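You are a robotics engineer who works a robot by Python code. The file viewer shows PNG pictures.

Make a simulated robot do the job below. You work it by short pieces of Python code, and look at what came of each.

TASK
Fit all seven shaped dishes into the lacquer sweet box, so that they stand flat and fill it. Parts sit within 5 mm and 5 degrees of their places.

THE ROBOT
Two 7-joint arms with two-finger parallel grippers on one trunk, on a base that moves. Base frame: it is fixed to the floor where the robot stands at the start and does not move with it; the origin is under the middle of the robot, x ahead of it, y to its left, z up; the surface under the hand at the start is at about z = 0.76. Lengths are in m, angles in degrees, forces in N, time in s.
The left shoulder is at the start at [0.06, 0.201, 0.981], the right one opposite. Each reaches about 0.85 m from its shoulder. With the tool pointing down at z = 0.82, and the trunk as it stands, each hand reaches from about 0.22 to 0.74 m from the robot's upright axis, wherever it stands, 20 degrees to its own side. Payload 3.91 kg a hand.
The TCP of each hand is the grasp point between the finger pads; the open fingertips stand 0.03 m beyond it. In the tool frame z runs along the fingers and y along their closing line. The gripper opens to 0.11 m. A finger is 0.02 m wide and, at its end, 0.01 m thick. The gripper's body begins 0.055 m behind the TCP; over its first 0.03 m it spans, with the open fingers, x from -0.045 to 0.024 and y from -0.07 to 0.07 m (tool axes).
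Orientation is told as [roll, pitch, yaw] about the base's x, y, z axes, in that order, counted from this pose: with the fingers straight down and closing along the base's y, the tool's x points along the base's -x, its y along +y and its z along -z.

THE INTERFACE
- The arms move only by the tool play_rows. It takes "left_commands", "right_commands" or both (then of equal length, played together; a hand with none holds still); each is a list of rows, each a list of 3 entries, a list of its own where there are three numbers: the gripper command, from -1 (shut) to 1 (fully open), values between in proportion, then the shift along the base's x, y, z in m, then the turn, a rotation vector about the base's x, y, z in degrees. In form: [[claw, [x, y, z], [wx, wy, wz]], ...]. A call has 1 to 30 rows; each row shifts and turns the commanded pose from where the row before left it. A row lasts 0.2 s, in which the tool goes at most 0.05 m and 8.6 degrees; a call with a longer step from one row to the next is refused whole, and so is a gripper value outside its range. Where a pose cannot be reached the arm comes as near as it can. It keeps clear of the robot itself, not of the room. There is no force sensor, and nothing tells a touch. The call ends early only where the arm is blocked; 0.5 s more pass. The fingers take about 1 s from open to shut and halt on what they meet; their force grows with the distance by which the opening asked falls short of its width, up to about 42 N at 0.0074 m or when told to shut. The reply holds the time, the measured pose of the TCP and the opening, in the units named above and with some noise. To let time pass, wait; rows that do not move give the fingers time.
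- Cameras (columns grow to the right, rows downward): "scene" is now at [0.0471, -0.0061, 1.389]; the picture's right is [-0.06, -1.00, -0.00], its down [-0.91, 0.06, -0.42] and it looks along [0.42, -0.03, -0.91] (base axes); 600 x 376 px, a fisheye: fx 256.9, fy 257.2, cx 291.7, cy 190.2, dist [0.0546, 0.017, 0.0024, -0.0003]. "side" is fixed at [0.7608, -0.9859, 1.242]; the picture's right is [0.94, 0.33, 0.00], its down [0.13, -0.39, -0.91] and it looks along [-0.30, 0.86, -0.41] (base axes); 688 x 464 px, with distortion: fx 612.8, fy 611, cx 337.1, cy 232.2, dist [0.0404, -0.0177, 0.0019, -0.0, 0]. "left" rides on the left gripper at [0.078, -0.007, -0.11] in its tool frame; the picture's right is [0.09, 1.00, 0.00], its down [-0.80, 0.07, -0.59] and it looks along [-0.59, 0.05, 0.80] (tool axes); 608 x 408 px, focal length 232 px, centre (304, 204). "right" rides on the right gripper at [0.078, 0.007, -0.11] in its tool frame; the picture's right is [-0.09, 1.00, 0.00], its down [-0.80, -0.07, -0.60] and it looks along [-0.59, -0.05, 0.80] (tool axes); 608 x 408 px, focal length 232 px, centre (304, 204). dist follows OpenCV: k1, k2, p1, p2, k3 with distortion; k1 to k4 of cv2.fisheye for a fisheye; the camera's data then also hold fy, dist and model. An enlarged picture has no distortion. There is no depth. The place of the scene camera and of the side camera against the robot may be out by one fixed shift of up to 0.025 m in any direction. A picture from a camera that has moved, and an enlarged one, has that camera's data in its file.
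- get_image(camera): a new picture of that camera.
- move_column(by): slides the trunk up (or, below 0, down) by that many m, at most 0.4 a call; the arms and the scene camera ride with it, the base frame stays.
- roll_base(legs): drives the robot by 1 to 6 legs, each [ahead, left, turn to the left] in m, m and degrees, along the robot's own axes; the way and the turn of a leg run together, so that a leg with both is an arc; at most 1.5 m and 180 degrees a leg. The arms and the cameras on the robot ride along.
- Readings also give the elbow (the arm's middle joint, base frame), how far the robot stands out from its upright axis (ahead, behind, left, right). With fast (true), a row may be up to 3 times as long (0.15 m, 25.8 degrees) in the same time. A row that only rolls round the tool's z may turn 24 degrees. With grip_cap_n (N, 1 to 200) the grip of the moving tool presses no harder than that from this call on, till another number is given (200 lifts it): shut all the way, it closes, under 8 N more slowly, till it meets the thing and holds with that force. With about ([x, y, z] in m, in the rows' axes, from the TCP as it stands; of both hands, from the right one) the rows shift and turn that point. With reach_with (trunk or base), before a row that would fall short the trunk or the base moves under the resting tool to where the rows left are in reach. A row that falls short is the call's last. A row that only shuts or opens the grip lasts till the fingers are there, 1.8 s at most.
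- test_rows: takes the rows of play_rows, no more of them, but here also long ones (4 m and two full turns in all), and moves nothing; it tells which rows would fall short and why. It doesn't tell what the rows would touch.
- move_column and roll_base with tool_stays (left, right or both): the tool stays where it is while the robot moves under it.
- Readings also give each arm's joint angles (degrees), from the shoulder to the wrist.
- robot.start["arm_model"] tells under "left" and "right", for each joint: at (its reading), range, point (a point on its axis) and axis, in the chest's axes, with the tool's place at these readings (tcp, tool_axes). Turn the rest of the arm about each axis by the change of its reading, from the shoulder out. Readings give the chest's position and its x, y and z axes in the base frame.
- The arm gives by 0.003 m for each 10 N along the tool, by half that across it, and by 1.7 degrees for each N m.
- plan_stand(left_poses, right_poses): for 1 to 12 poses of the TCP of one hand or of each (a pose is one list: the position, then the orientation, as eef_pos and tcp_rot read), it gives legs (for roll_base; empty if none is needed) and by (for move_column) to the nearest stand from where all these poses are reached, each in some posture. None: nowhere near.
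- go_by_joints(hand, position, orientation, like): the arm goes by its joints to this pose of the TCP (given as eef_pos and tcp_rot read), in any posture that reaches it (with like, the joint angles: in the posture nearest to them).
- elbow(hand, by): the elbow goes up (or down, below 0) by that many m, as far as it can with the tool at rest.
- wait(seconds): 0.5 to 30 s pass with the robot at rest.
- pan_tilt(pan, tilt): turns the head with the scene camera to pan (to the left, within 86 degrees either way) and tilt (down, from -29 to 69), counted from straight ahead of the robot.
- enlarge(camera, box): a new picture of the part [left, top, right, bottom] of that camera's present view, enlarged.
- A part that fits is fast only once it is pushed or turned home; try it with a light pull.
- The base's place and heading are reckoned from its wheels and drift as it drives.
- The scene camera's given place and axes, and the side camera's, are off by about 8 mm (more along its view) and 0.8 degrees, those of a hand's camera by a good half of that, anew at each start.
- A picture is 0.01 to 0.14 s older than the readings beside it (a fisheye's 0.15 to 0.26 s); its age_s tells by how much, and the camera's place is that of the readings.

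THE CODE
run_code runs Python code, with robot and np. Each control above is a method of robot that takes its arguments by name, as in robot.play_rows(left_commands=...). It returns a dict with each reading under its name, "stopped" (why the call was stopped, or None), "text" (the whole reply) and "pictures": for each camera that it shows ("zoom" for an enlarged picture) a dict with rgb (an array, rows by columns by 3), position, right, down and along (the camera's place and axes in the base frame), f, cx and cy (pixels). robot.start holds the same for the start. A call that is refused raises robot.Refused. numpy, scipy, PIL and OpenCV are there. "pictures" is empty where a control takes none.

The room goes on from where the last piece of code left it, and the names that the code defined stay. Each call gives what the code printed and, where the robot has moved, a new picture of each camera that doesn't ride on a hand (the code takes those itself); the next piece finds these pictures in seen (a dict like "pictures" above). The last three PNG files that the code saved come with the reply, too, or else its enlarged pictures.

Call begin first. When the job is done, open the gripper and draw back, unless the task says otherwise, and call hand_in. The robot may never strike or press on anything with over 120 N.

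Request:
begin()

```text
The code runs in /workdir/runs/start0.
t: 0.0
left_eef_pos: [0.3764, -0.0281, 1.0763]
left_tcp_rot: [0.0, 0.1, -0.1]
left_width: 0.1101
left_joint angles: [-43.4, 26.7, 2.7, 81.7, -15.0, 86.5, 48.8]
left_elbow: [0.17, 0.2068, 1.2997]
right_eef_pos: [0.3262, -0.4351, 1.088]
right_tcp_rot: [0.1, 0.1, 0.0]
right_width: 0.11
right_joint angles: [22.3, -3.7, -0.5, 87.1, -18.4, 88.6, -23.7]
right_elbow: [0.0394, -0.3065, 1.3006]
trunk travel left (down, up): [-0.425, 0.165]
robot x, y, heading: [-0.001, -0.003, 0.1]
stands out: [0.429, 0.287, 0.298, 0.506]
chest position: [0.0009, -0.0004, 0.9811]
chest axes: [[1.0, 0.0, -0.0012], [0.0, 1.0, 0.0009], [0.0012, -0.0009, 1.0]]
head pan, tilt: [-3.7, 65.1]
at 0 s; pictures: scene, side
```

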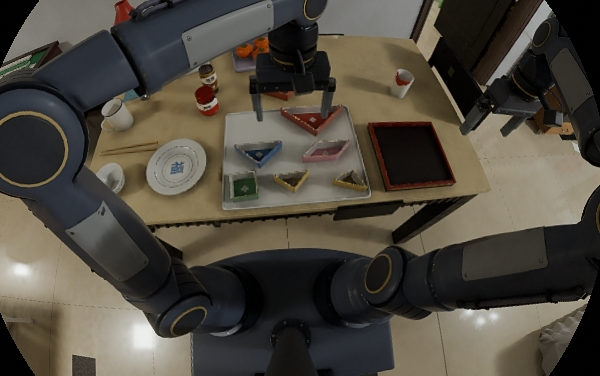

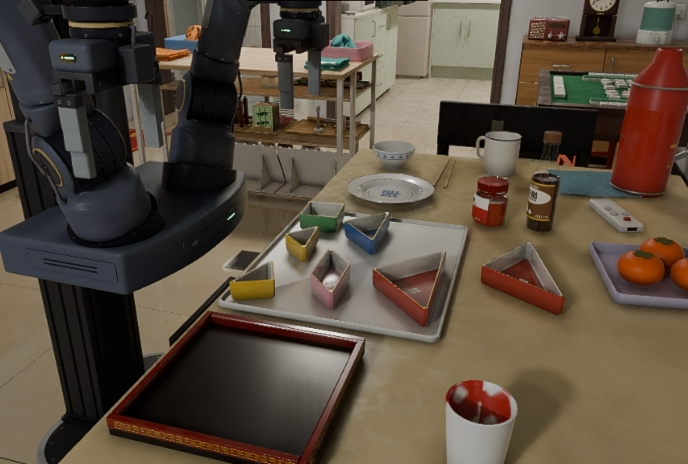

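```python
from PIL import Image
import cv2, json
print(robot.start.keys())
print({k:v for k,v in robot.start['pictures']['scene'].items() if k!='rgb'})
print({k:v for k,v in robot.start['pictures']['side'].items() if k!='rgb'})
r=robot.get_image(camera='left'); print(r['pictures'].keys()); pl=r['pictures']['left']
print({k:v for k,v in pl.items() if k!='rgb'})
Image.fromarray(pl['rgb']).resize((1216,816),Image.LANCZOS).save('l.png')
r=robot.get_image(camera='right'); pr=r['pictures']['right']
Image.fromarray(pr['rgb']).resize((1216,816),Image.LANCZOS).save('r.png')
r=robot.enlarge(camera='scene',box=[210,70,470,230]); z=r['pictures']['zoom']
print({k:v for k,v in z.items() if k!='rgb'}, z['rgb'].shape)
Image.fromarray(z['rgb']).save('z.png')
print(robot.start['arm_model'])
```

```text
dict_keys(['stopped', 'text', 't', 'left_eef_pos', 'left_tcp_rot', 'left_width', 'left_joint angles', 'left_elbow', 'right_eef_pos', 'right_tcp_rot', 'right_width', 'right_joint angles', 'right_elbow', 'trunk travel left (down, up)', 'robot x, y, heading', 'stands out', 'chest position', 'chest axes', 'head pan, tilt', 'pictures', 'arm_model'])
{'position': array([ 0.0471, -0.0061,  1.389 ]), 'right': array([-6.420e-02, -9.979e-01, -8.000e-04]), 'down': array([-0.9054,  0.0586, -0.4205]), 'along': array([ 0.4197, -0.0262, -0.9073]), 'f': 256.9, 'cx': 291.7, 'cy': 190.2, 'fy': 257.2, 'dist': array([ 0.0546,  0.017 ,  0.0024, -0.0003]), 'model': 'fisheye', 'age_s': 0.213}
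{'position': array([ 0.7608, -0.9859,  1.242 ]), 'right': array([0.945 , 0.3269, 0.    ]), 'down': array([ 0.1335, -0.3859, -0.9129]), 'along': array([-0.2984,  0.8627, -0.4083]), 'f': 612.8, 'cx': 337.1, 'cy': 232.2, 'fy': 611.0, 'dist': array([ 0.0404, -0.0177,  0.0019, -0.    ,  0.    ]), 'model': 'radial', 'age_s': 0.111}
dict_keys(['left'])
{'position': array([ 0.2991, -0.0347,  1.1867]), 'right': array([-0.088 ,  0.9961,  0.0016]), 'down': array([0.802 , 0.0699, 0.5933]), 'along': array([ 0.5909,  0.0535, -0.8049]), 'f': 232.3, 'cx': 304.0, 'cy': 204.0, 'age_s': 0.105}
{'position': array([ 0.0471, -0.0061,  1.389 ]), 'right': array([-6.420e-02, -9.979e-01, -8.000e-04]), 'down': array([-0.9054,  0.0586, -0.4205]), 'along': array([ 0.4197, -0.0262, -0.9073]), 'f': 497.1, 'cx': 173.2, 'cy': 398.8, 'age_s': 0.213} (600, 600, 3)
{'left': {'at': [-43.36, 26.65, 2.72, 81.71, -15.04, 86.53, 48.84], 'range': [[-129.0, 129.0], [-84.0, 118.0], [-147.0, 147.0], [2.0, 152.0], [-164.0, 164.0], [-115.0, 115.0], [-172.0, 172.0]], 'point': [[0.059, 0.147, -0.151], [0.0588, 0.2023, 0.0001], [0.0918, 0.2041, 0.096], [0.1687, 0.2084, 0.3197], [0.2343, 0.1334, 0.3138], [0.3737, -0.0261, 0.3013], [0.3738, -0.0261, 0.2313]], 'axis': [[-0.0011, 0.3438, 0.9391], [0.6869, 0.6827, -0.2491], [-0.325, -0.018, -0.9456], [0.717, 0.6472, -0.2588], [-0.6571, 0.7515, 0.059], [0.7528, 0.6582, 0.0002], [-0.0012, 0.0011, 1.0]], 'slides': [False, False, False, False, False, False, False], 'tcp': [0.3739, -0.0263, 0.0963], 'tool_axes': [[-1.0, -0.0001, -0.0012], [-0.0001, 1.0, -0.0011], [0.0012, -0.0011, -1.0]]}, 'right': {'at': [22.33, -3.7, -0.53, 87.07, -18.44, 88.64, -23.71], 'range': [[-129.0, 129.0], [-84.0, 118.0], [-147.0, 147.0], [2.0, 152.0], [-164.0, 164.0], [-115.0, 115.0], [-172.0, 172.0]],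 'point': [[0.059, -0.1455, -0.1508], [0.0588, -0.2005, 0.0005], [0.0527, -0.2328, 0.0964], [0.0383, -0.3081, 0.3202], [0.1297, -0.3482, 0.318], [0.3239, -0.4335, 0.3133], [0.3239, -0.4336, 0.2433]], 'axis': [[0.0011, 0.342, -0.9397], [0.3795, 0.8692, 0.3168], [-0.0608, -0.3183, 0.9461], [0.388, 0.8657, 0.3162], [0.9154, -0.402, -0.0224], [0.4021, 0.9156, -0.0001], [0.0013, -0.0006, -1.0]], 'slides': [False, False, False, False, False, False, False], 'tcp': [0.3241, -0.4336, 0.1083], 'tool_axes': [[-1.0, 0.0, -0.0013], [0.0, 1.0, -0.0006], [0.0013, -0.0006, -1.0]]}}
at 0 s; pictures: l.png, r.png, z.png
```

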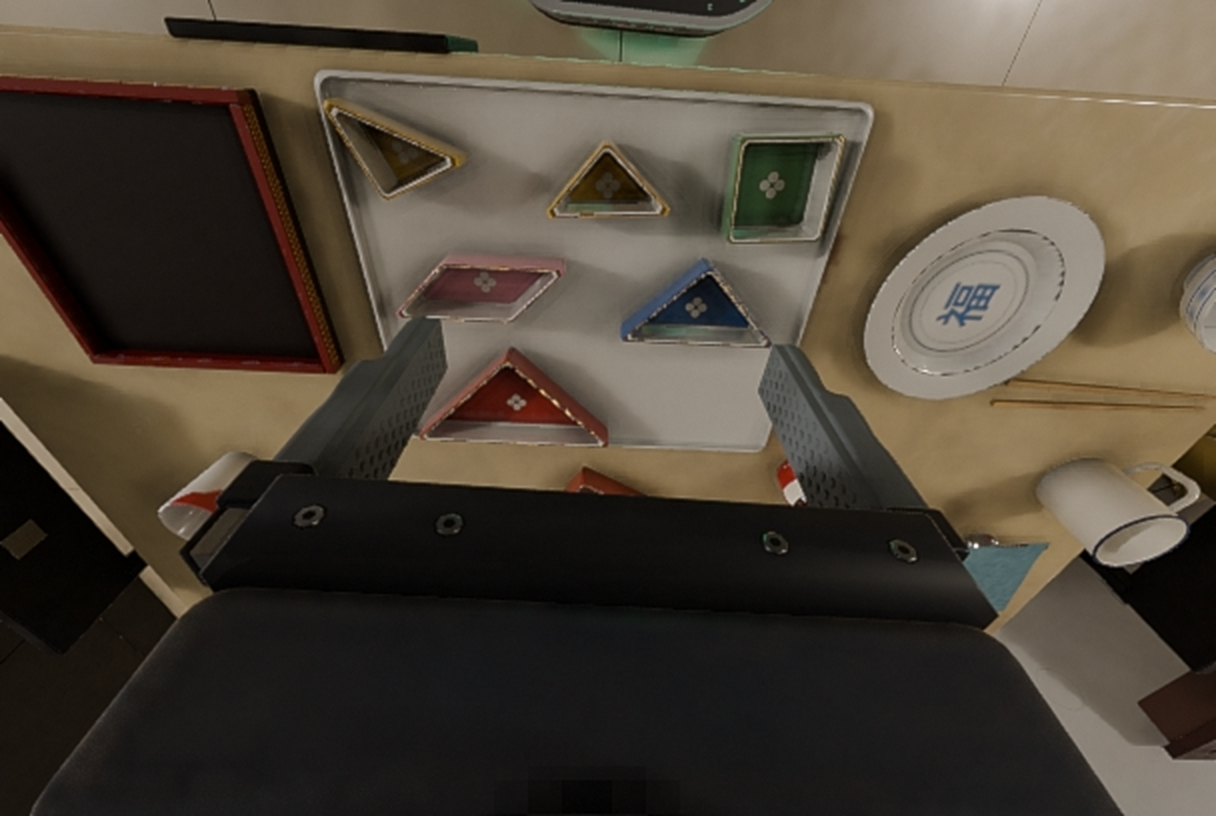

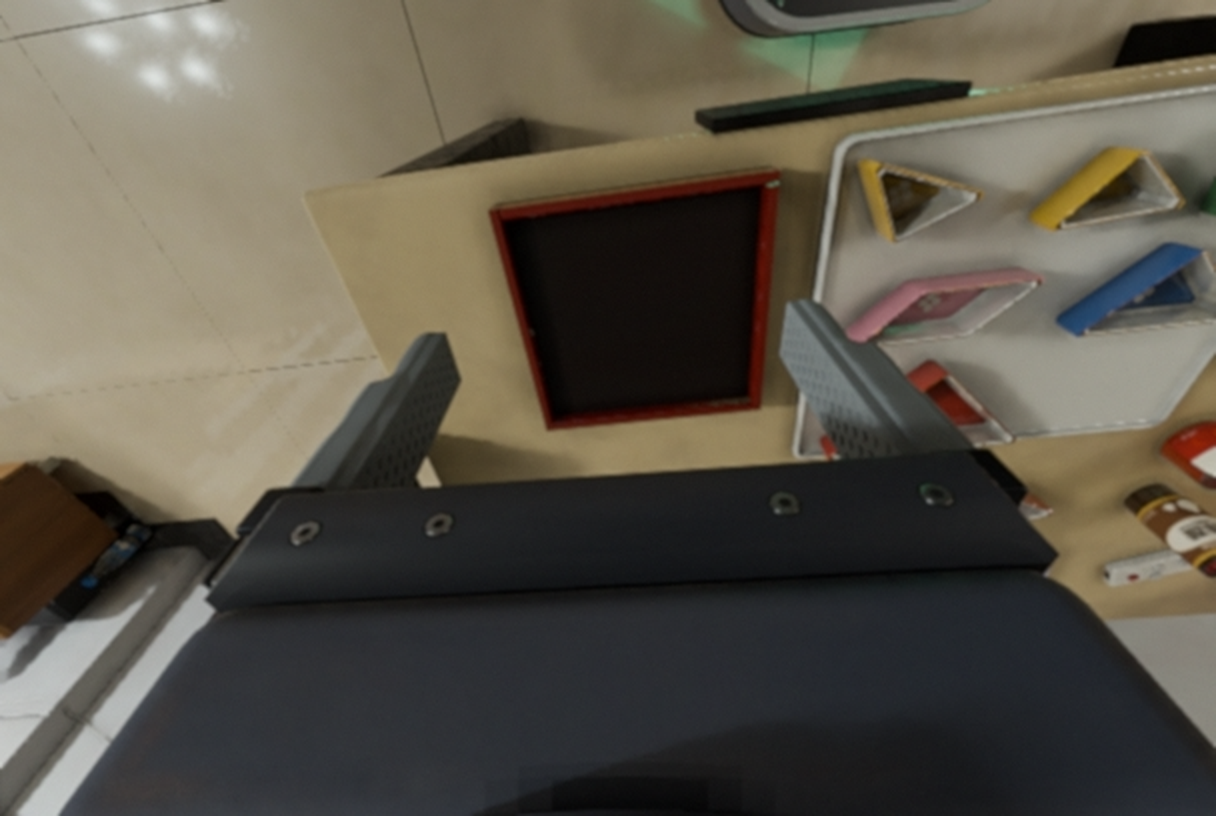

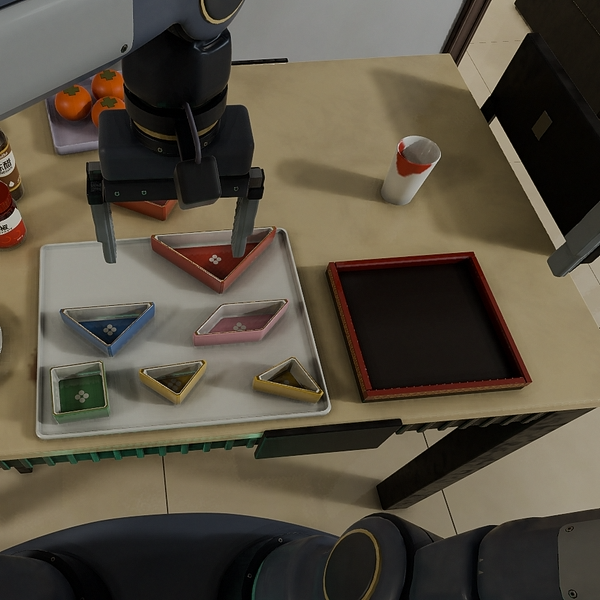

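```python
def zoom(cam,box,name=None):
    r=robot.enlarge(camera=cam,box=box); z=r['pictures']['zoom']
    if name: Image.fromarray(z['rgb']).save(name)
    return z
z1=zoom('side',[210,180,410,340],'a.png'); print(z1['rgb'].shape,z1['f'])
z2=zoom('side',[360,210,580,350],'b.png')
z3=zoom('side',[95,290,385,464],'c.png')
```

```text
(459, 688, 3) 1754.5
at 0 s; pictures: a.png, b.png, c.png
```

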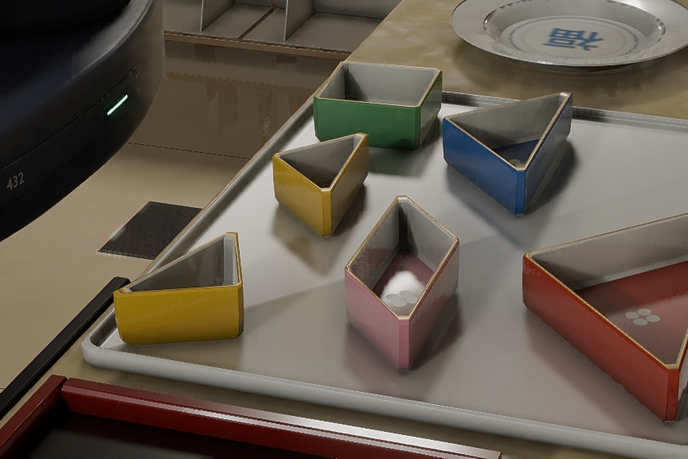

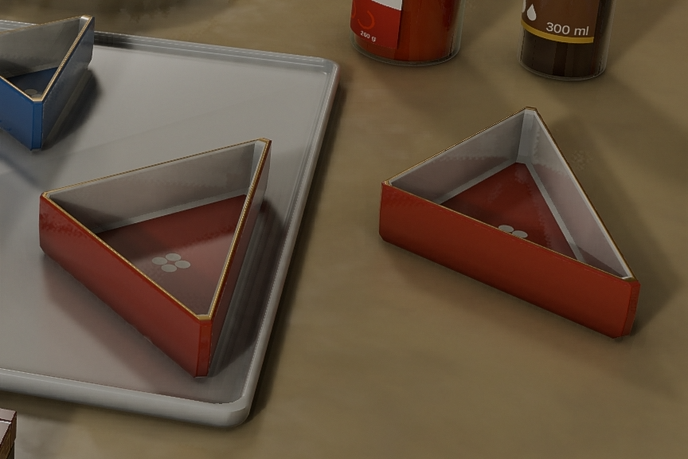

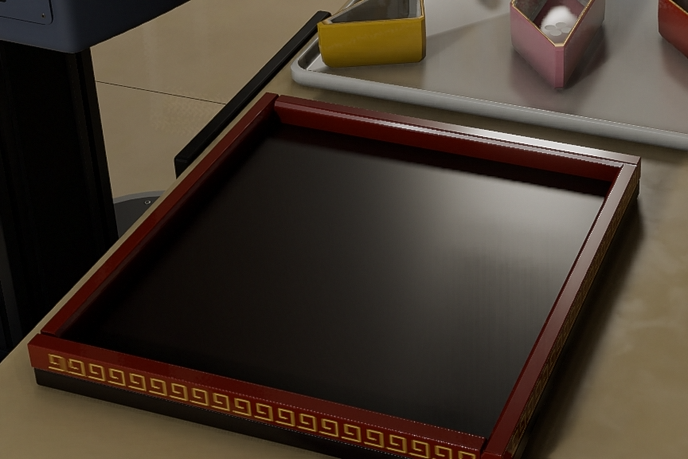

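```python
from scipy.spatial.transform import Rotation as Rot
from scipy.optimize import least_squares
np.set_printoptions(precision=4,suppress=True,linewidth=160)
def ray(p,uv):
    uv=np.atleast_2d(np.array(uv,float))
    K=np.array([[p['f'],0,p['cx']],[0,p.get('fy',p['f']),p['cy']],[0,0,1]])
    if p.get('model')=='fisheye': n=cv2.fisheye.undistortPoints(uv[:,None,:],K,np.array(p['dist']))[:,0]
    elif p.get('model')=='radial': n=cv2.undistortPoints(uv[:,None,:],K,np.array(p['dist']))[:,0]
    else: n=(uv-[p['cx'],p['cy']])/p['f']
    d=n[:,:1]*p['right']+n[:,1:]*p['down']+p['along']
    return d/np.linalg.norm(d,axis=1)[:,None]
def onz(p,uv,z):
    d=ray(p,uv); t=(z-p['position'][2])/d[:,2]
    return p['position']+d*t[:,None]
def proj(p,X):
    X=np.atleast_2d(X)-p['position']
    c=np.stack([X@p['right'],X@p['down'],X@p['along']],1)
    return c[:,:2]/c[:,2:]*p['f']+[p['cx'],p['cy']]
def tri(obs):
    A=np.zeros((3,3));b=np.zeros(3)
    for p,uv in obs:
        d=ray(p,uv)[0];M=np.eye(3)-np.outer(d,d);A+=M;b+=M@p['position']
    X=np.linalg.solve(A,b)
    return X,[float(np.linalg.norm(np.cross(X-p['position'],ray(p,uv)[0]))) for p,uv in obs]
S0=robot.start['pictures']['scene']; D0=robot.start['pictures']['side']
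print('box',onz(z,[[329,263],[473,251],[531,381],[362,396]],0.785))
print('red1',onz(z,[[151,236],[276,228],[221,281]],0.80))
print('pink',onz(z,[[222,303],[287,300],[260,332],[193,336]],0.80))
print('blue',onz(z,[[60,310],[155,303],[108,347]],0.80))
print('green',onz(z,[[51,368],[103,362],[108,406],[54,415]],0.80))
print('y1',onz(z,[[139,370],[207,360],[178,396]],0.80))
print('y2',onz(z,[[254,378],[293,357],[324,393]],0.80))
print('red2',onz(z2,[[383,182],[530,108],[636,280]],0.80))
print('thermos',onz(D0,[[640,188]],0.76),'cup',onz(z,[[398,198]],0.76),'bottle',onz(D0,[[540,226],[488,222],[498,172]],0.76))
print(tri([(z,[221,281]),(z2,[43,195])]),tri([(z,[276,228]),(z2,[204,318])]),tri([(z,[329,263]),(z3,[640,158])]))
```

```text
box [[ 0.54   -0.2766  0.785 ]
 [ 0.5488 -0.5042  0.785 ]
 [ 0.3217 -0.5112  0.785 ]
 [ 0.3143 -0.2767  0.785 ]]
red1 [[ 0.5975 -0.0067  0.8   ]
 [ 0.601  -0.2012  0.8   ]
 [ 0.5051 -0.1053  0.8   ]]
pink [[ 0.4661 -0.1027  0.8   ]
 [ 0.4653 -0.1965  0.8   ]
 [ 0.4141 -0.1503  0.8   ]
 [ 0.4136 -0.0567  0.8   ]]
blue [[ 0.4691  0.1288  0.8   ]
 [ 0.4724 -0.0068  0.8   ]
 [ 0.4035  0.0612  0.8   ]]
green [[0.3757 0.138  0.8   ]
 [0.3804 0.0681 0.8   ]
 [0.3147 0.062  0.8   ]
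 [0.3065 0.1314 0.8   ]]
y1 [[ 0.365   0.02    0.8   ]
 [ 0.3744 -0.0725  0.8   ]
 [ 0.3232 -0.0296  0.8   ]]
y2 [[ 0.3431 -0.1324  0.8   ]
 [ 0.3715 -0.1895  0.8   ]
 [ 0.3152 -0.2212  0.8   ]]
red2 [[ 0.6948 -0.0971  0.8   ]
 [ 0.7594  0.0183  0.8   ]
 [ 0.8156 -0.1585  0.8   ]]
thermos [[0.9791 0.4933 0.76  ]] cup [[ 0.692  -0.4333  0.76  ]] bottle [[0.7751 0.1916 0.76  ]
 [0.6768 0.1786 0.76  ]
 [0.6638 0.5069 0.76  ]]
(array([ 0.5244, -0.1109,  0.7718]), [0.002290782142982825, 0.0022907821429827098]) (array([ 0.6283, -0.2103,  0.772 ]), [0.0007507751512707003, 0.0007507751512707325]) (array([ 0.5621, -0.2896,  0.7566]), [0.0010345735847245195, 0.0010345735847245444])
at 0 s; pictures: none, as the robot has not moved
```

```python
R0=np.diag([-1.,1,-1])
def Rof(rpy): return Rot.from_euler('xyz',rpy,degrees=True).as_matrix()@R0
def rpyof(R): return Rot.from_matrix(R@R0.T).as_euler('xyz',degrees=True)
last=[robot.start]
grip={'left':1.0,'right':1.0}
def upd(r): last[0]=r; return r
def pose(h,r=None):
    r=r or last[0]
    return np.array(r[h+'_eef_pos'],float),Rof(r[h+'_tcp_rot'])
def state(h):
    r=last[0]; print(h,'t',r['t'],'pos',r[h+'_eef_pos'],'rot',r[h+'_tcp_rot'],'w',r[h+'_width'],'q',r[h+'_joint angles'],'stopped',r['stopped'])
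def mkrows(h,p,rpy,step=0.04,astep=8,g=None,frm=None):
    p0,Ra=frm or pose(h); Rb=Rof(rpy)
    d=np.array(p,float)-p0; w=Rot.from_matrix(Rb@Ra.T).as_rotvec(degrees=True)
    n=int(max(1,np.ceil(np.linalg.norm(d)/step),np.ceil(np.linalg.norm(w)/astep)))
    g=grip[h] if g is None else g
    return [[g,list(d/n),list(w/n)] for _ in range(n)]
def play(h,rows,**kw):
    for i in range(0,len(rows),30):
        r=upd(robot.play_rows(**{h+'_commands':rows[i:i+30]},**kw))
        grip[h]=rows[min(i+29,len(rows)-1)][0]
        if r['stopped']: print('STOPPED',r['stopped']); break
    return r
def move(h,p,rpy,step=0.04,astep=8,**kw):
    return play(h,mkrows(h,p,rpy,step,astep),**kw)
rs=[robot.get_image(camera='right') for _ in range(6)]
print(np.array([r['right_eef_pos']+r['right_tcp_rot'] for r in rs]) if 'right_eef_pos' in rs[0] else rs[0].keys())
print([r['pictures']['right']['position'] for r in rs])
r=move('left',[0.33,0.33,1.10],[0,0,0]); state('left'); print(r['text']); print(r['pictures'].keys())
```

```text
dict_keys(['stopped', 'text', 'taken', 'pictures'])
[array([ 0.2485, -0.4296,  1.1965]), array([ 0.2485, -0.4296,  1.1965]), array([ 0.2485, -0.4296,  1.1965]), array([ 0.2485, -0.4296,  1.1965]), array([ 0.2485, -0.4296,  1.1965]), array([ 0.2485, -0.4296,  1.1965])]
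left t 2.6 pos [0.3319, 0.3316, 1.1026] rot [0.0, 0.1, -0.1] w 0.1101 q [-17.1, -7.3, -16.8, 94.0, -22.2, 92.9, -0.8] stopped None
t: 2.6
left_eef_pos: [0.3319, 0.3316, 1.1026]
left_tcp_rot: [0.0, 0.1, -0.1]
left_width: 0.1101
left_joint angles: [-17.1, -7.3, -16.8, 94.0, -22.2, 92.9, -0.8]
left_elbow: [0.0185, 0.3281, 1.2954]
right_eef_pos: [0.3267, -0.4353, 1.0875]
right_tcp_rot: [0.1, 0.1, 0.0]
right_width: 0.11
right_joint angles: [22.3, -3.6, -0.5, 87.0, -18.4, 88.7, -23.7]
right_elbow: [0.0427, -0.3092, 1.3]
left joints allow a turn about the tool's z of: [170.0, -170.0]
trunk travel left (down, up): [-0.425, 0.165]
robot x, y, heading: [-0.001, -0.003, 0.1]
stands out: [0.377, 0.287, 0.402, 0.505]
chest position: [0.001, -0.0002, 0.981]
chest axes: [[1.0, 0.0, -0.0008], [0.0, 1.0, 0.0002], [0.0008, -0.0002, 1.0]]
head pan, tilt: [-3.7, 65.1]
dict_keys([])
at 3 s; pictures: scene, side
```

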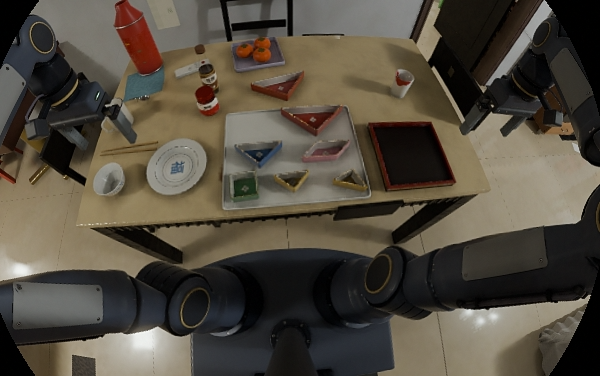

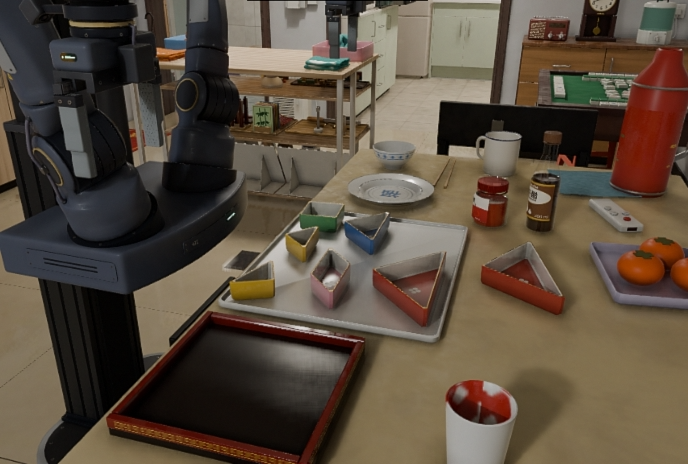

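```python
for i in range(5):
    r=upd(robot.wait(seconds=0.5)); g=robot.get_image(camera='right'); p=g['pictures']['right']
    P,R=pose('right')
    print(r['right_eef_pos'],r['right_tcp_rot'],p['position'],p['along'],p['right'],R.T@(p['position']-P))
print(g['text'],g['taken'])
a=zoom('scene',[220,130,320,215],'a.png'); b=zoom('scene',[285,100,385,200],'b.png'); c=zoom('scene',[360,105,460,205],'c.png')
print(a['rgb'].shape,a['f'])
```

```text
[0.3267, -0.4352, 1.0875] [0.1, 0.1, 0.0] [ 0.2478 -0.4285  1.1973] [ 0.5917 -0.0536 -0.8043] [ 0.0887  0.996  -0.0011] [ 0.0791  0.0069 -0.1097]
[0.3267, -0.4352, 1.0875] [0.1, 0.1, 0.0] [ 0.2478 -0.4285  1.1973] [ 0.5917 -0.0536 -0.8043] [ 0.0888  0.996  -0.0011] [ 0.0791  0.0069 -0.1097]
[0.3267, -0.4352, 1.0875] [0.1, 0.1, 0.0] [ 0.2478 -0.4285  1.1973] [ 0.5917 -0.0536 -0.8044] [ 0.0887  0.996  -0.0011] [ 0.0791  0.0069 -0.1097]
[0.3267, -0.4352, 1.0875] [0.1, 0.1, 0.0] [ 0.2478 -0.4285  1.1973] [ 0.5917 -0.0536 -0.8043] [ 0.0887  0.996  -0.0011] [ 0.0791  0.0069 -0.1097]
[0.3267, -0.4352, 1.0875] [0.1, 0.1, 0.0] [ 0.2478 -0.4285  1.1973] [ 0.5917 -0.0536 -0.8043] [ 0.0887  0.996  -0.0011] [ 0.0791  0.0069 -0.1097]
taken 
(600, 600, 3) 1491.3
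at 5 s; pictures: scene, side, a.png, b.png, c.png
```

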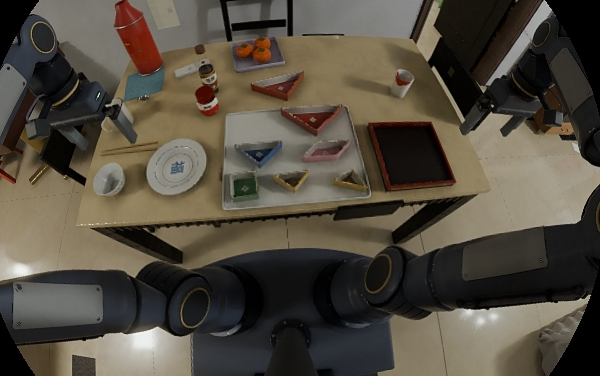

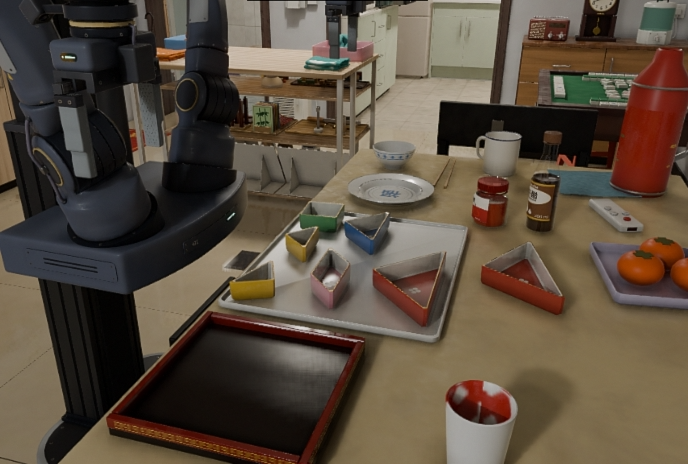

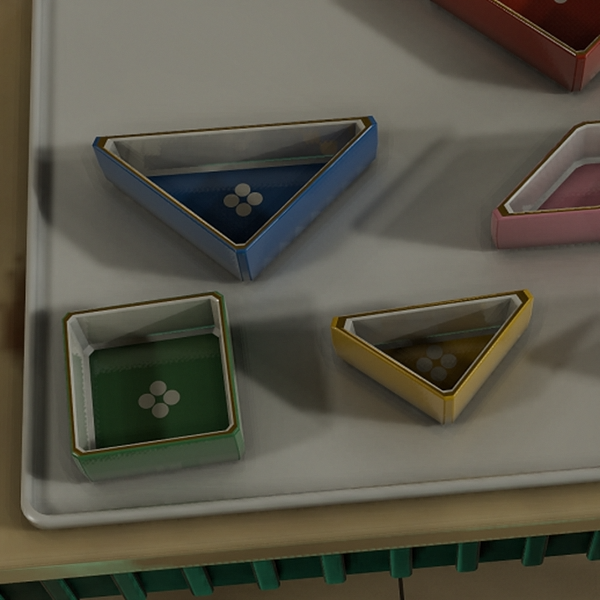

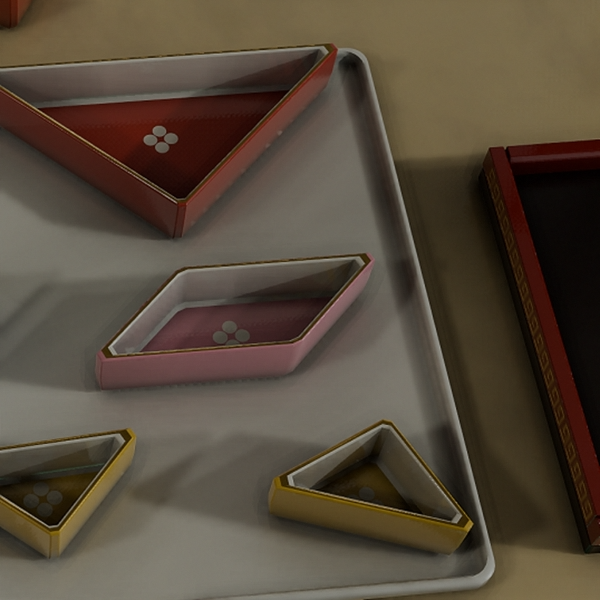

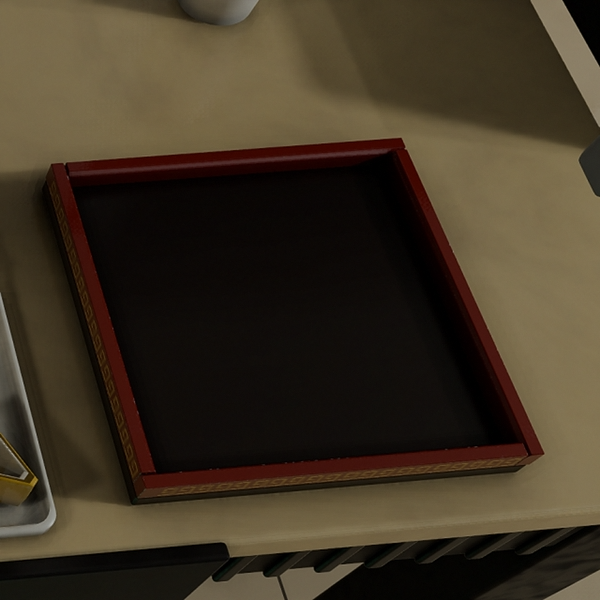

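```python
import time
r=move('right',[0.42,-0.12,0.95],[0,0,0]); state('right')
t0=time.time()
p=robot.get_image(camera='right')['pictures']['right']; Image.fromarray(p['rgb']).resize((1216,816),Image.LANCZOS).save('r.png')
print(time.time()-t0)
a=zoom('right',[200,20,400,154],'a.png'); print(a['rgb'].shape,a['f'],a['cx'],a['cy'],time.time()-t0)
uv=proj(p,[0.37,-0.03,0.78])[0]; print(uv)
b=zoom('right',[int(uv[0])-55,max(0,int(uv[1])-37),int(uv[0])+55,max(0,int(uv[1])-37)+74],'b.png'); print(b['rgb'].shape,b['f'])
P,R=pose('right');print(R.T@(p['position']-P))
```

```text
right t 8.1 pos [0.4206, -0.1205, 0.9466] rot [0.1, 0.1, 0.0] w 0.11 q [-5.7, 23.1, 18.7, 102.7, -27.9, 66.6, 37.4] stopped None
2.2353949546813965
(408, 608, 3) 706.1 316.2 559.7 3.878217935562134
[389.3053  57.5739]
(408, 608, 3) 1280.7
[ 0.0789  0.0062 -0.1109]
at 8 s; pictures: scene, side, r.png, a.png, b.png
```

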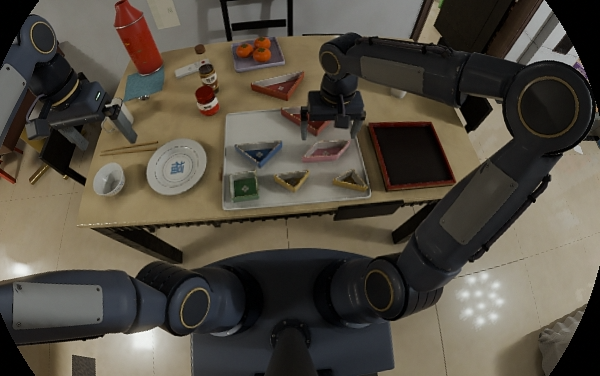

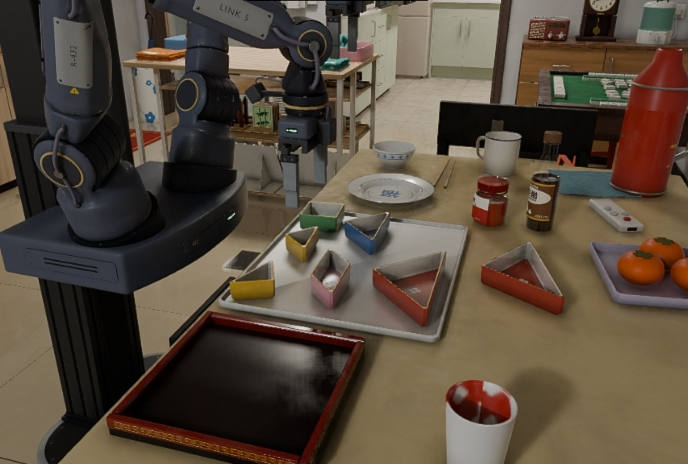

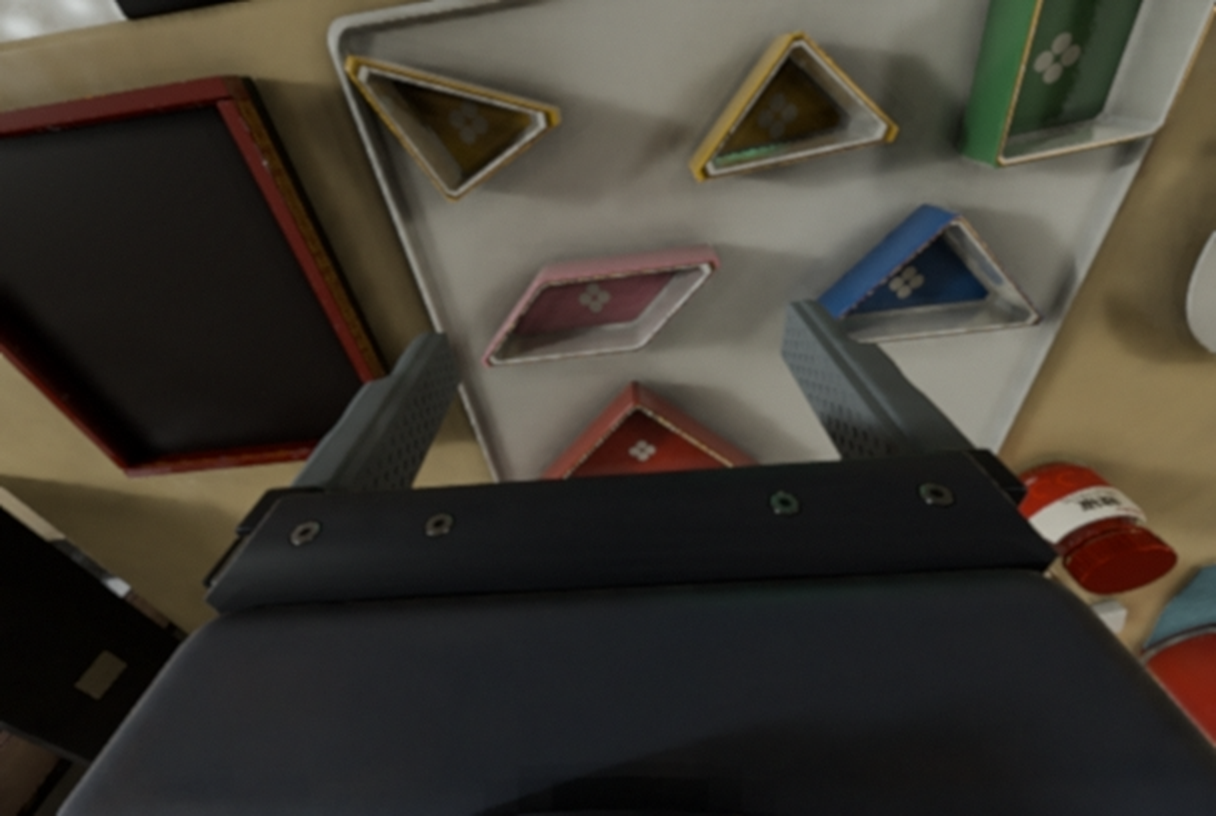

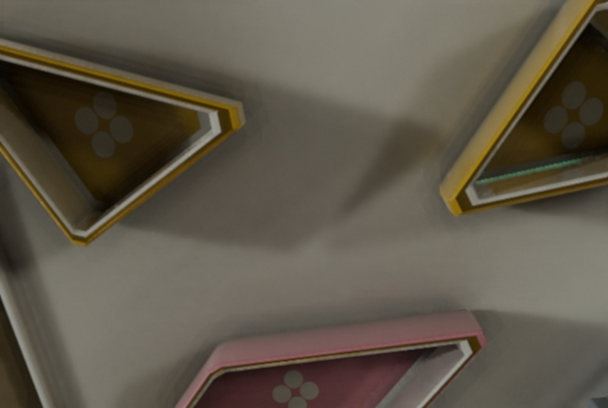

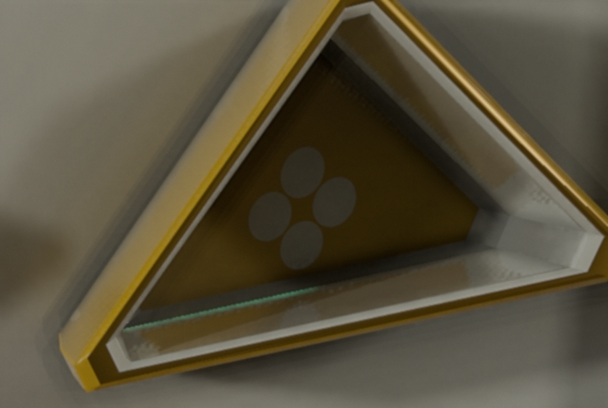

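```python
print(last[0]['chest position'],last[0]['chest axes'])
h=lambda u:np.array(u)/2
for u0,u1 in [((980,197),(558,118)),((895,240),(455,198)),((880,163),(349,62)),((1183,205),(897,132)),((1145,152),(797,35)),((1042,281),(717,265)),((779,172),(235,79)),((549,428),(0,0))][:7]:
    print(tri([(pr,h(u0)),(p,h(u1))]))
for u0,u1 in [((465,160),(558,118)),((386,198),(455,198)),((668,212),(897,132)),((565,268),(717,265)),((485,283),(594,298)),((771,185),(1056,57)),((696,307),(905,283))]:
    print(tri([(pl,h(u0)),(p,h(u1))]))
```

```text
[0.0009, 0.0007, 0.9796] [[1.0, 0.0001, -0.0012], [-0.0001, 1.0, -0.0004], [0.0012, 0.0004, 1.0]]
(array([ 0.3595, -0.1397,  0.7979]), [0.00037470140858572365, 0.0003747014085857636])
(array([ 0.389 , -0.1983,  0.7982]), [0.0011621439650548891, 0.0011621439650550502])
(array([ 0.3285, -0.2278,  0.8011]), [0.0020484871410390883, 0.002048487141039059])
(array([0.3788, 0.0196, 0.8037]), [0.0007676107837284411, 0.000767610783728495])
(array([ 0.3375, -0.0322,  0.8026]), [0.0014347871353015472, 0.0014347871353016363])
(array([ 0.4352, -0.0619,  0.8026]), [0.0011076762522969814, 0.0011076762522969576])
(array([ 0.3306, -0.2963,  0.7791]), [0.00031370139498336947, 0.0003137013949834236])
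(array([ 0.3631, -0.1387,  0.7916]), [0.0032962700318275463, 0.003296270031827672])
(array([ 0.3858, -0.1856,  0.8334]), [0.0027182991726514634, 0.002718299172651549])
(array([0.3827, 0.0196, 0.8054]), [0.0035391573278077144, 0.0035391573278077708])
(array([ 0.443 , -0.0589,  0.7877]), [0.0009938173259646447, 0.0009938173259647239])
(array([ 0.4713, -0.1354,  0.7602]), [0.0035901388625819266, 0.003590138862581857])
(array([0.3617, 0.1036, 0.7756]), [0.0035648629005803254, 0.0035648629005802855])
(array([0.4748, 0.0667, 0.769 ]), [0.0029320955607543696, 0.0029320955607544507])
at 8 s; pictures: none, as the robot has not moved
```

```python
sh=np.array([0.016,-0.004,0])
rough={'red1':np.array([(0.6135,-0.011),(0.521,-0.109),(0.617,-0.205)]),
'pink':np.array([(0.482,-0.107),(0.430,-0.061),(0.430,-0.154),(0.481,-0.200)]),
'blue':np.array([(0.485,0.125),(0.4195,0.057),(0.488,-0.011)]),
'green':np.array([(0.392,0.134),(0.3225,0.127),(0.331,0.058),(0.396,0.064)]),
'y1':np.array([(0.379,0.02),(0.338,-0.032),(0.39,-0.076)]),
'y2':np.array([(0.3595,-0.14),(0.3285,-0.228),(0.389,-0.198)]),
'red2':(onz(S0,[[251,84],[287,93],[304,71]],0.80)+sh)[:,:2]}
print(rough['red2'])
CAMT={'right':(np.array([0.078,0.007,-0.11])),'left':np.array([0.078,-0.007,-0.11])}
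def camtool(h,p,r):
    P,R=pose(h,r); return R.T@(p['position']-P), R.T@np.stack([p['right'],p['down'],p['along']],1)
CT={'right':camtool('right',pr,robot.start),'left':camtool('left',pl,robot.start)}
def camnow(h):
    P,R=pose(h); t,M=CT[h]; M=R@M
    return dict(position=P+R@t,right=M[:,0],down=M[:,1],along=M[:,2],f=232.3,cx=304.,cy=204.)
def zbox(cam,X,m=6):
    uv=proj(cam,X); lo=uv.min(0)-m; hi=uv.max(0)+m
    c=(lo+hi)/2; w=max(hi[0]-lo[0],(hi[1]-lo[1])*608/408,102); w=min(w,608); hh=w*408/608
    x0=np.clip(c[0]-w/2,0,608-w); y0=np.clip(c[1]-hh/2,0,408-hh)
    return [int(x0),int(y0),int(x0+w),int(y0+hh)],uv
def at(xy,z): xy=np.atleast_2d(xy); return np.c_[xy,np.full(len(xy),z)]
views=[]
def collect(h,items,maxrow=236,force=False):
    v=dict(hand=h,read={k:x for k,x in last[0].items() if k not in('pictures','text')},pics=[]); cam=camnow(h)
    for name,X in items.items():
        if ((X-cam['position'])@cam['along']).min()<0.03: continue
        b,uv=zbox(cam,X); c=uv.mean(0)
        if not force and not(15<c[0]<593 and 10<c[1]<maxrow-10): continue
        zz=zoom(h,b); zz['name']=name; v['pics'].append(zz)
    views.append(v); print(len(views)-1,[q['name'] for q in v['pics']]); return v
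def sheet(ims,name,cols=3,sc=1.0):
    ims=[i['rgb'] if isinstance(i,dict) else i for i in ims]
    H=max(i.shape[0] for i in ims);W=max(i.shape[1] for i in ims); rows=(len(ims)+cols-1)//cols
    o=np.zeros((rows*H,cols*W,3),np.uint8)
    for k,i in enumerate(ims): o[k//cols*H:k//cols*H+i.shape[0],k%cols*W:k%cols*W+i.shape[1]]=i
    if sc!=1: o=cv2.resize(o,None,fx=sc,fy=sc,interpolation=cv2.INTER_AREA)
    Image.fromarray(o).save(name)
items={k:at(v,0.80) for k,v in rough.items()}
t0=time.time()
move('right',[0.40,-0.10,0.95],[0,0,0]); upd(robot.wait(seconds=0.5)); v=collect('right',items); sheet(v['pics'],'a.png',sc=0.7)
move('right',[0.40,0.05,0.93],[0,0,0]); upd(robot.wait(seconds=0.5)); v=collect('right',items); sheet(v['pics'],'b.png',sc=0.7); state('right')
print(time.time()-t0)
```

```text
[[ 0.7353  0.0838]
 [ 0.6803 -0.0341]
 [ 0.7892 -0.0992]]
0 ['pink', 'blue', 'green', 'y1', 'y2']
1 ['pink', 'blue', 'green', 'y1', 'y2']
right t 11.0 pos [0.399, 0.0483, 0.9316] rot [-0.1, 0.0, 0.0] w 0.11 q [-25.3, 40.0, 21.6, 92.9, -30.6, 67.5, 60.4] stopped None
22.772355318069458
at 11 s; pictures: scene, side, a.png, b.png
```

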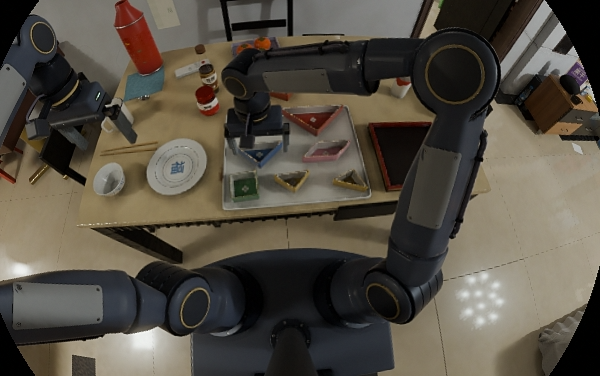

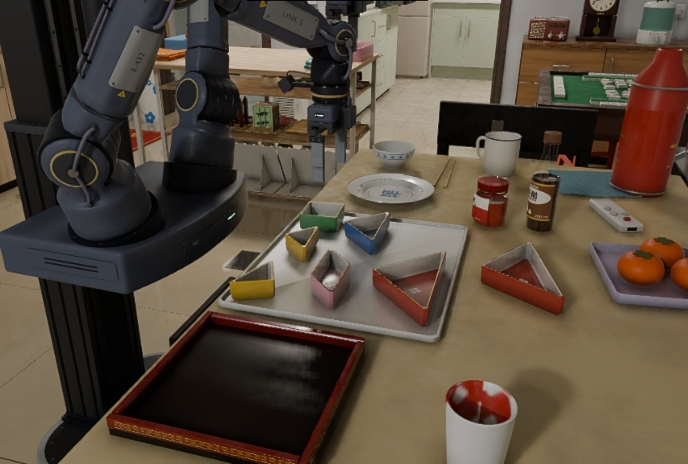

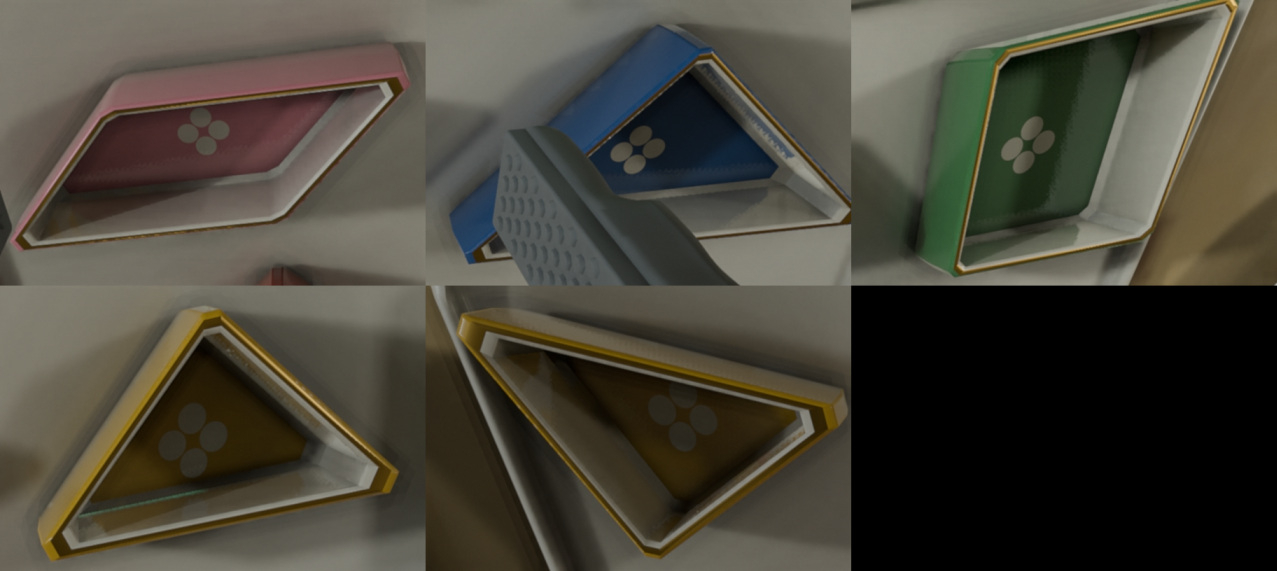

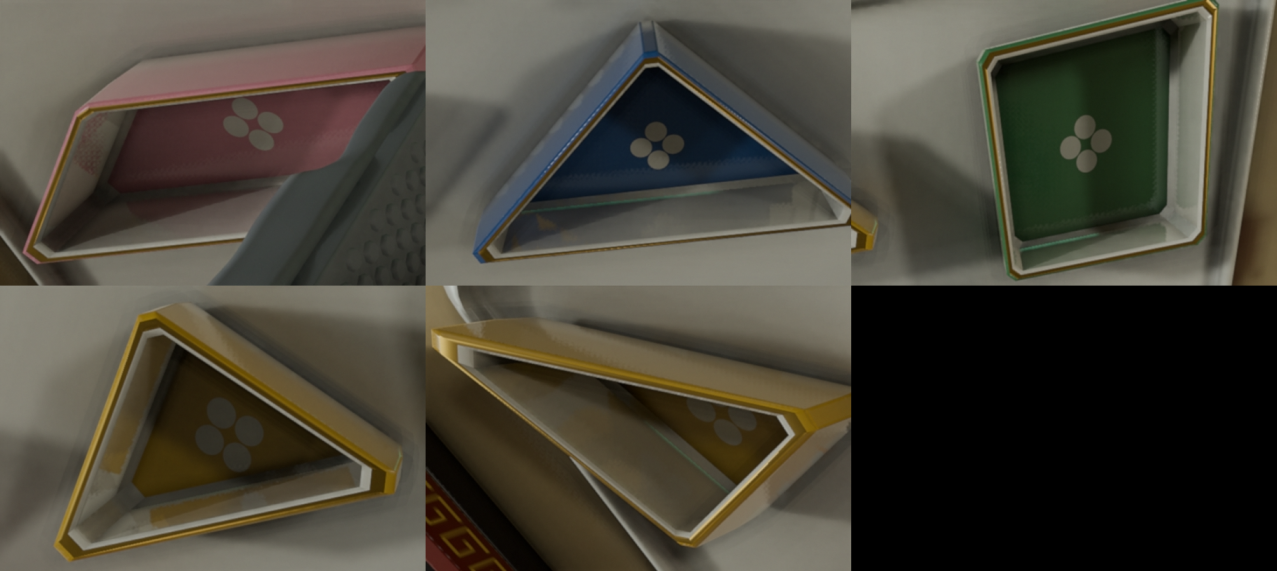

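```python
def look(h,p,rpy,items,**kw):
    r=move(h,p,rpy); upd(robot.wait(seconds=0.5)); state(h)
    return collect(h,items,**kw)
t0=time.time()
v1=look('right',[0.44,0.0,0.96],[0,0,-90],items)
v2=look('right',[0.52,-0.07,0.96],[0,0,0],items)
v3=look('right',[0.45,-0.10,0.96],[0,0,90],items)
sheet(v1['pics'],'a.png',sc=0.6);sheet(v2['pics'],'b.png',sc=0.6);sheet(v3['pics'],'c.png',sc=0.6)
print(time.time()-t0)
```

```text
right t 14.4 pos [0.4413, 0.0009, 0.9614] rot [0.0, -0.2, -89.9] w 0.11 q [-32.8, 35.2, 1.4, 87.9, -18.7, 69.5, 132.5] stopped None
2 ['red1', 'pink', 'blue', 'green', 'y1', 'red2']
right t 17.7 pos [0.5199, -0.0701, 0.9602] rot [0.0, 0.3, 0.0] w 0.11 q [-11.2, 40.1, 18.1, 76.4, -30.3, 76.7, 36.4] stopped None
3 ['red1', 'pink', 'blue']
right t 21.0 pos [0.451, -0.1014, 0.9598] rot [0.2, -0.4, 90.0] w 0.11 q [5.0, 31.4, 37.6, 94.3, -36.9, 74.9, -45.2] stopped None
4 ['red1', 'pink', 'blue', 'y1', 'red2']
40.108487367630005
at 21 s; pictures: scene, side, a.png, b.png, c.png
```

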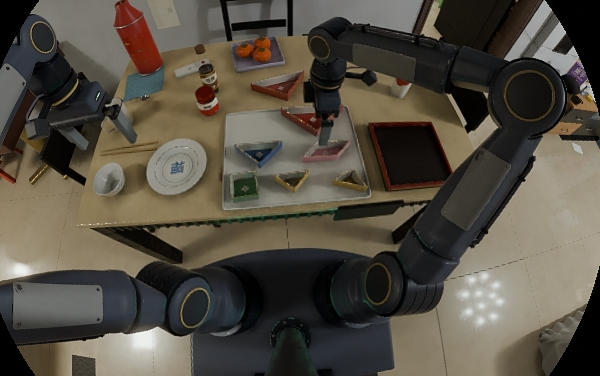

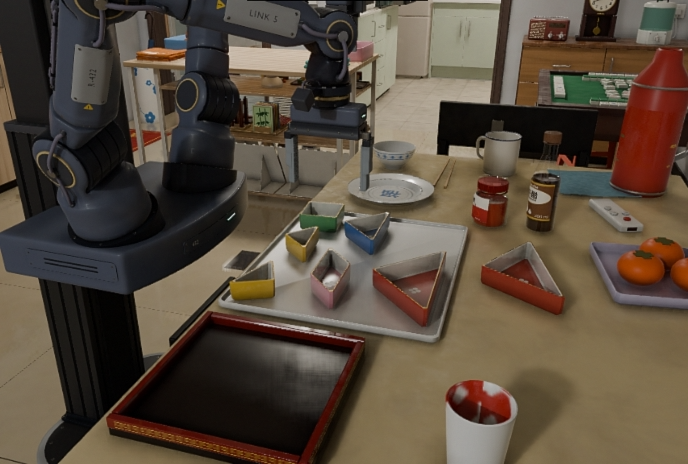

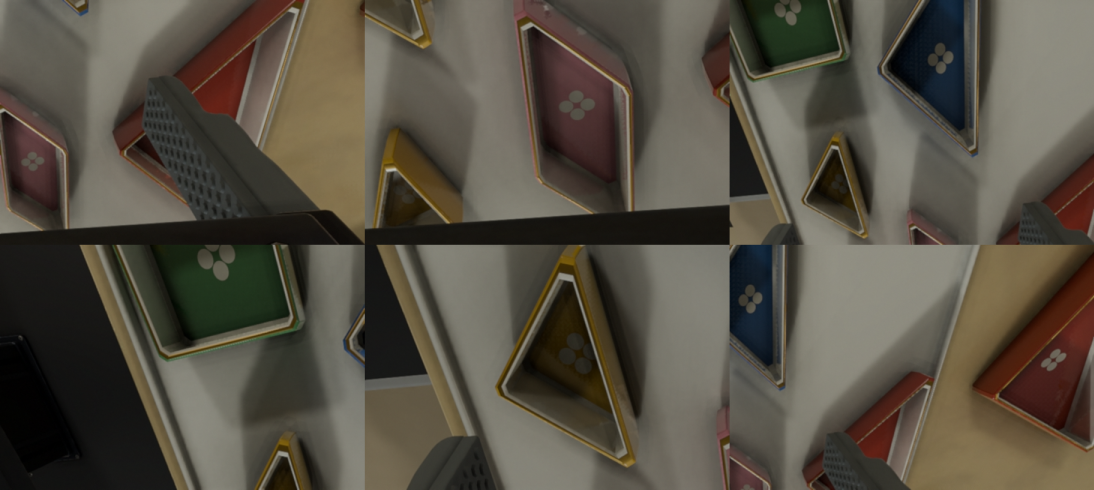

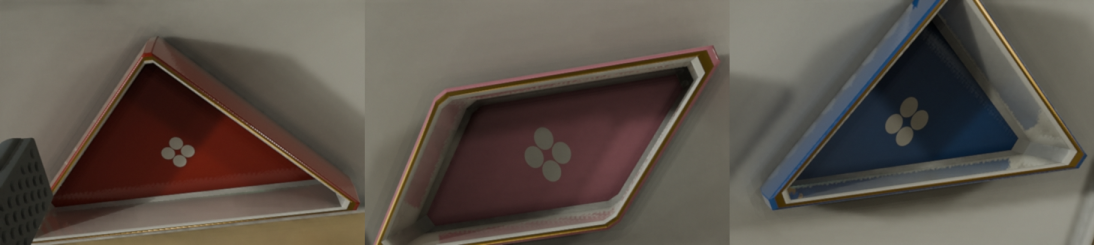

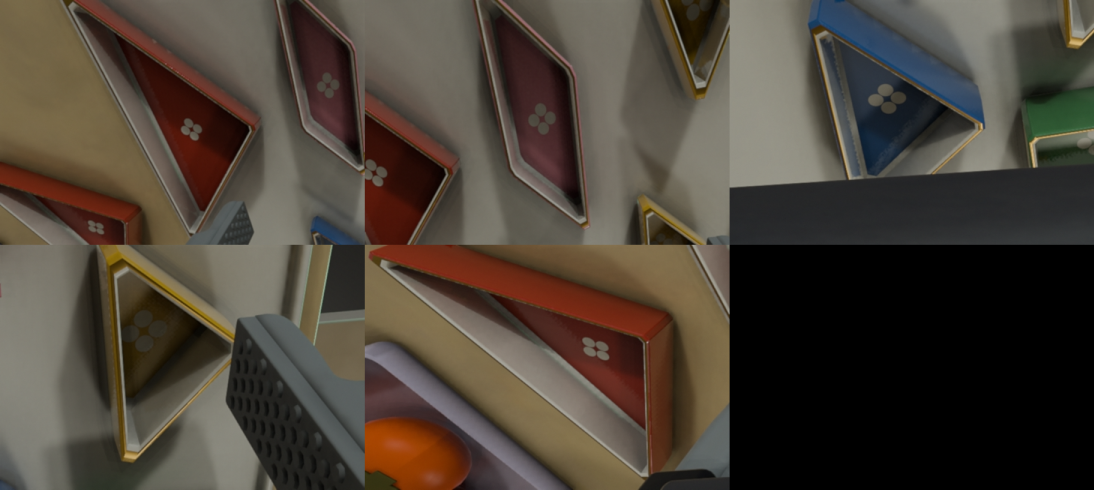

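```python
t0=time.time()
bc=np.array([(0.556,-0.294),(0.331,-0.296),(0.336,-0.522),(0.562,-0.520)])
bitems={'box':at(bc,0.779)}
for i,c in enumerate(bc):
    m=bc.mean(0); cc=c+(m-c)*0.17
    bitems['bc%d'%i]=at(cc+np.array([[-1,-1],[1,-1],[1,1],[-1,1]])*0.03,0.779)
v1=look('right',[0.68,-0.06,0.98],[0,0,10],{k:items[k] for k in['red1','red2']})
it=dict(bitems); it.update({k:items[k] for k in['y2','pink','red1']})
v2=look('right',[0.39,-0.38,0.98],[0,0,0],it)
sheet(v1['pics'],'a.png',sc=0.8);sheet(v2['pics'],'b.png',sc=0.7)
print(time.time()-t0)
```

```text
right t 24.1 pos [0.6643, -0.0611, 0.9781] rot [-0.3, -0.1, 15.0] w 0.11 q [-18.1, 76.0, 16.5, 2.7, -36.4, 106.9, -1.2] stopped None
5 ['red1', 'red2']
right t 28.2 pos [0.3891, -0.3772, 0.9824] rot [0.5, 0.1, 0.2] w 0.11 q [28.0, 7.0, 13.0, 97.9, -21.7, 71.3, -9.0] stopped None
6 ['box', 'bc0', 'bc1', 'bc2', 'bc3', 'y2', 'pink', 'red1']
29.549240112304688
at 28 s; pictures: scene, side, a.png, b.png
```

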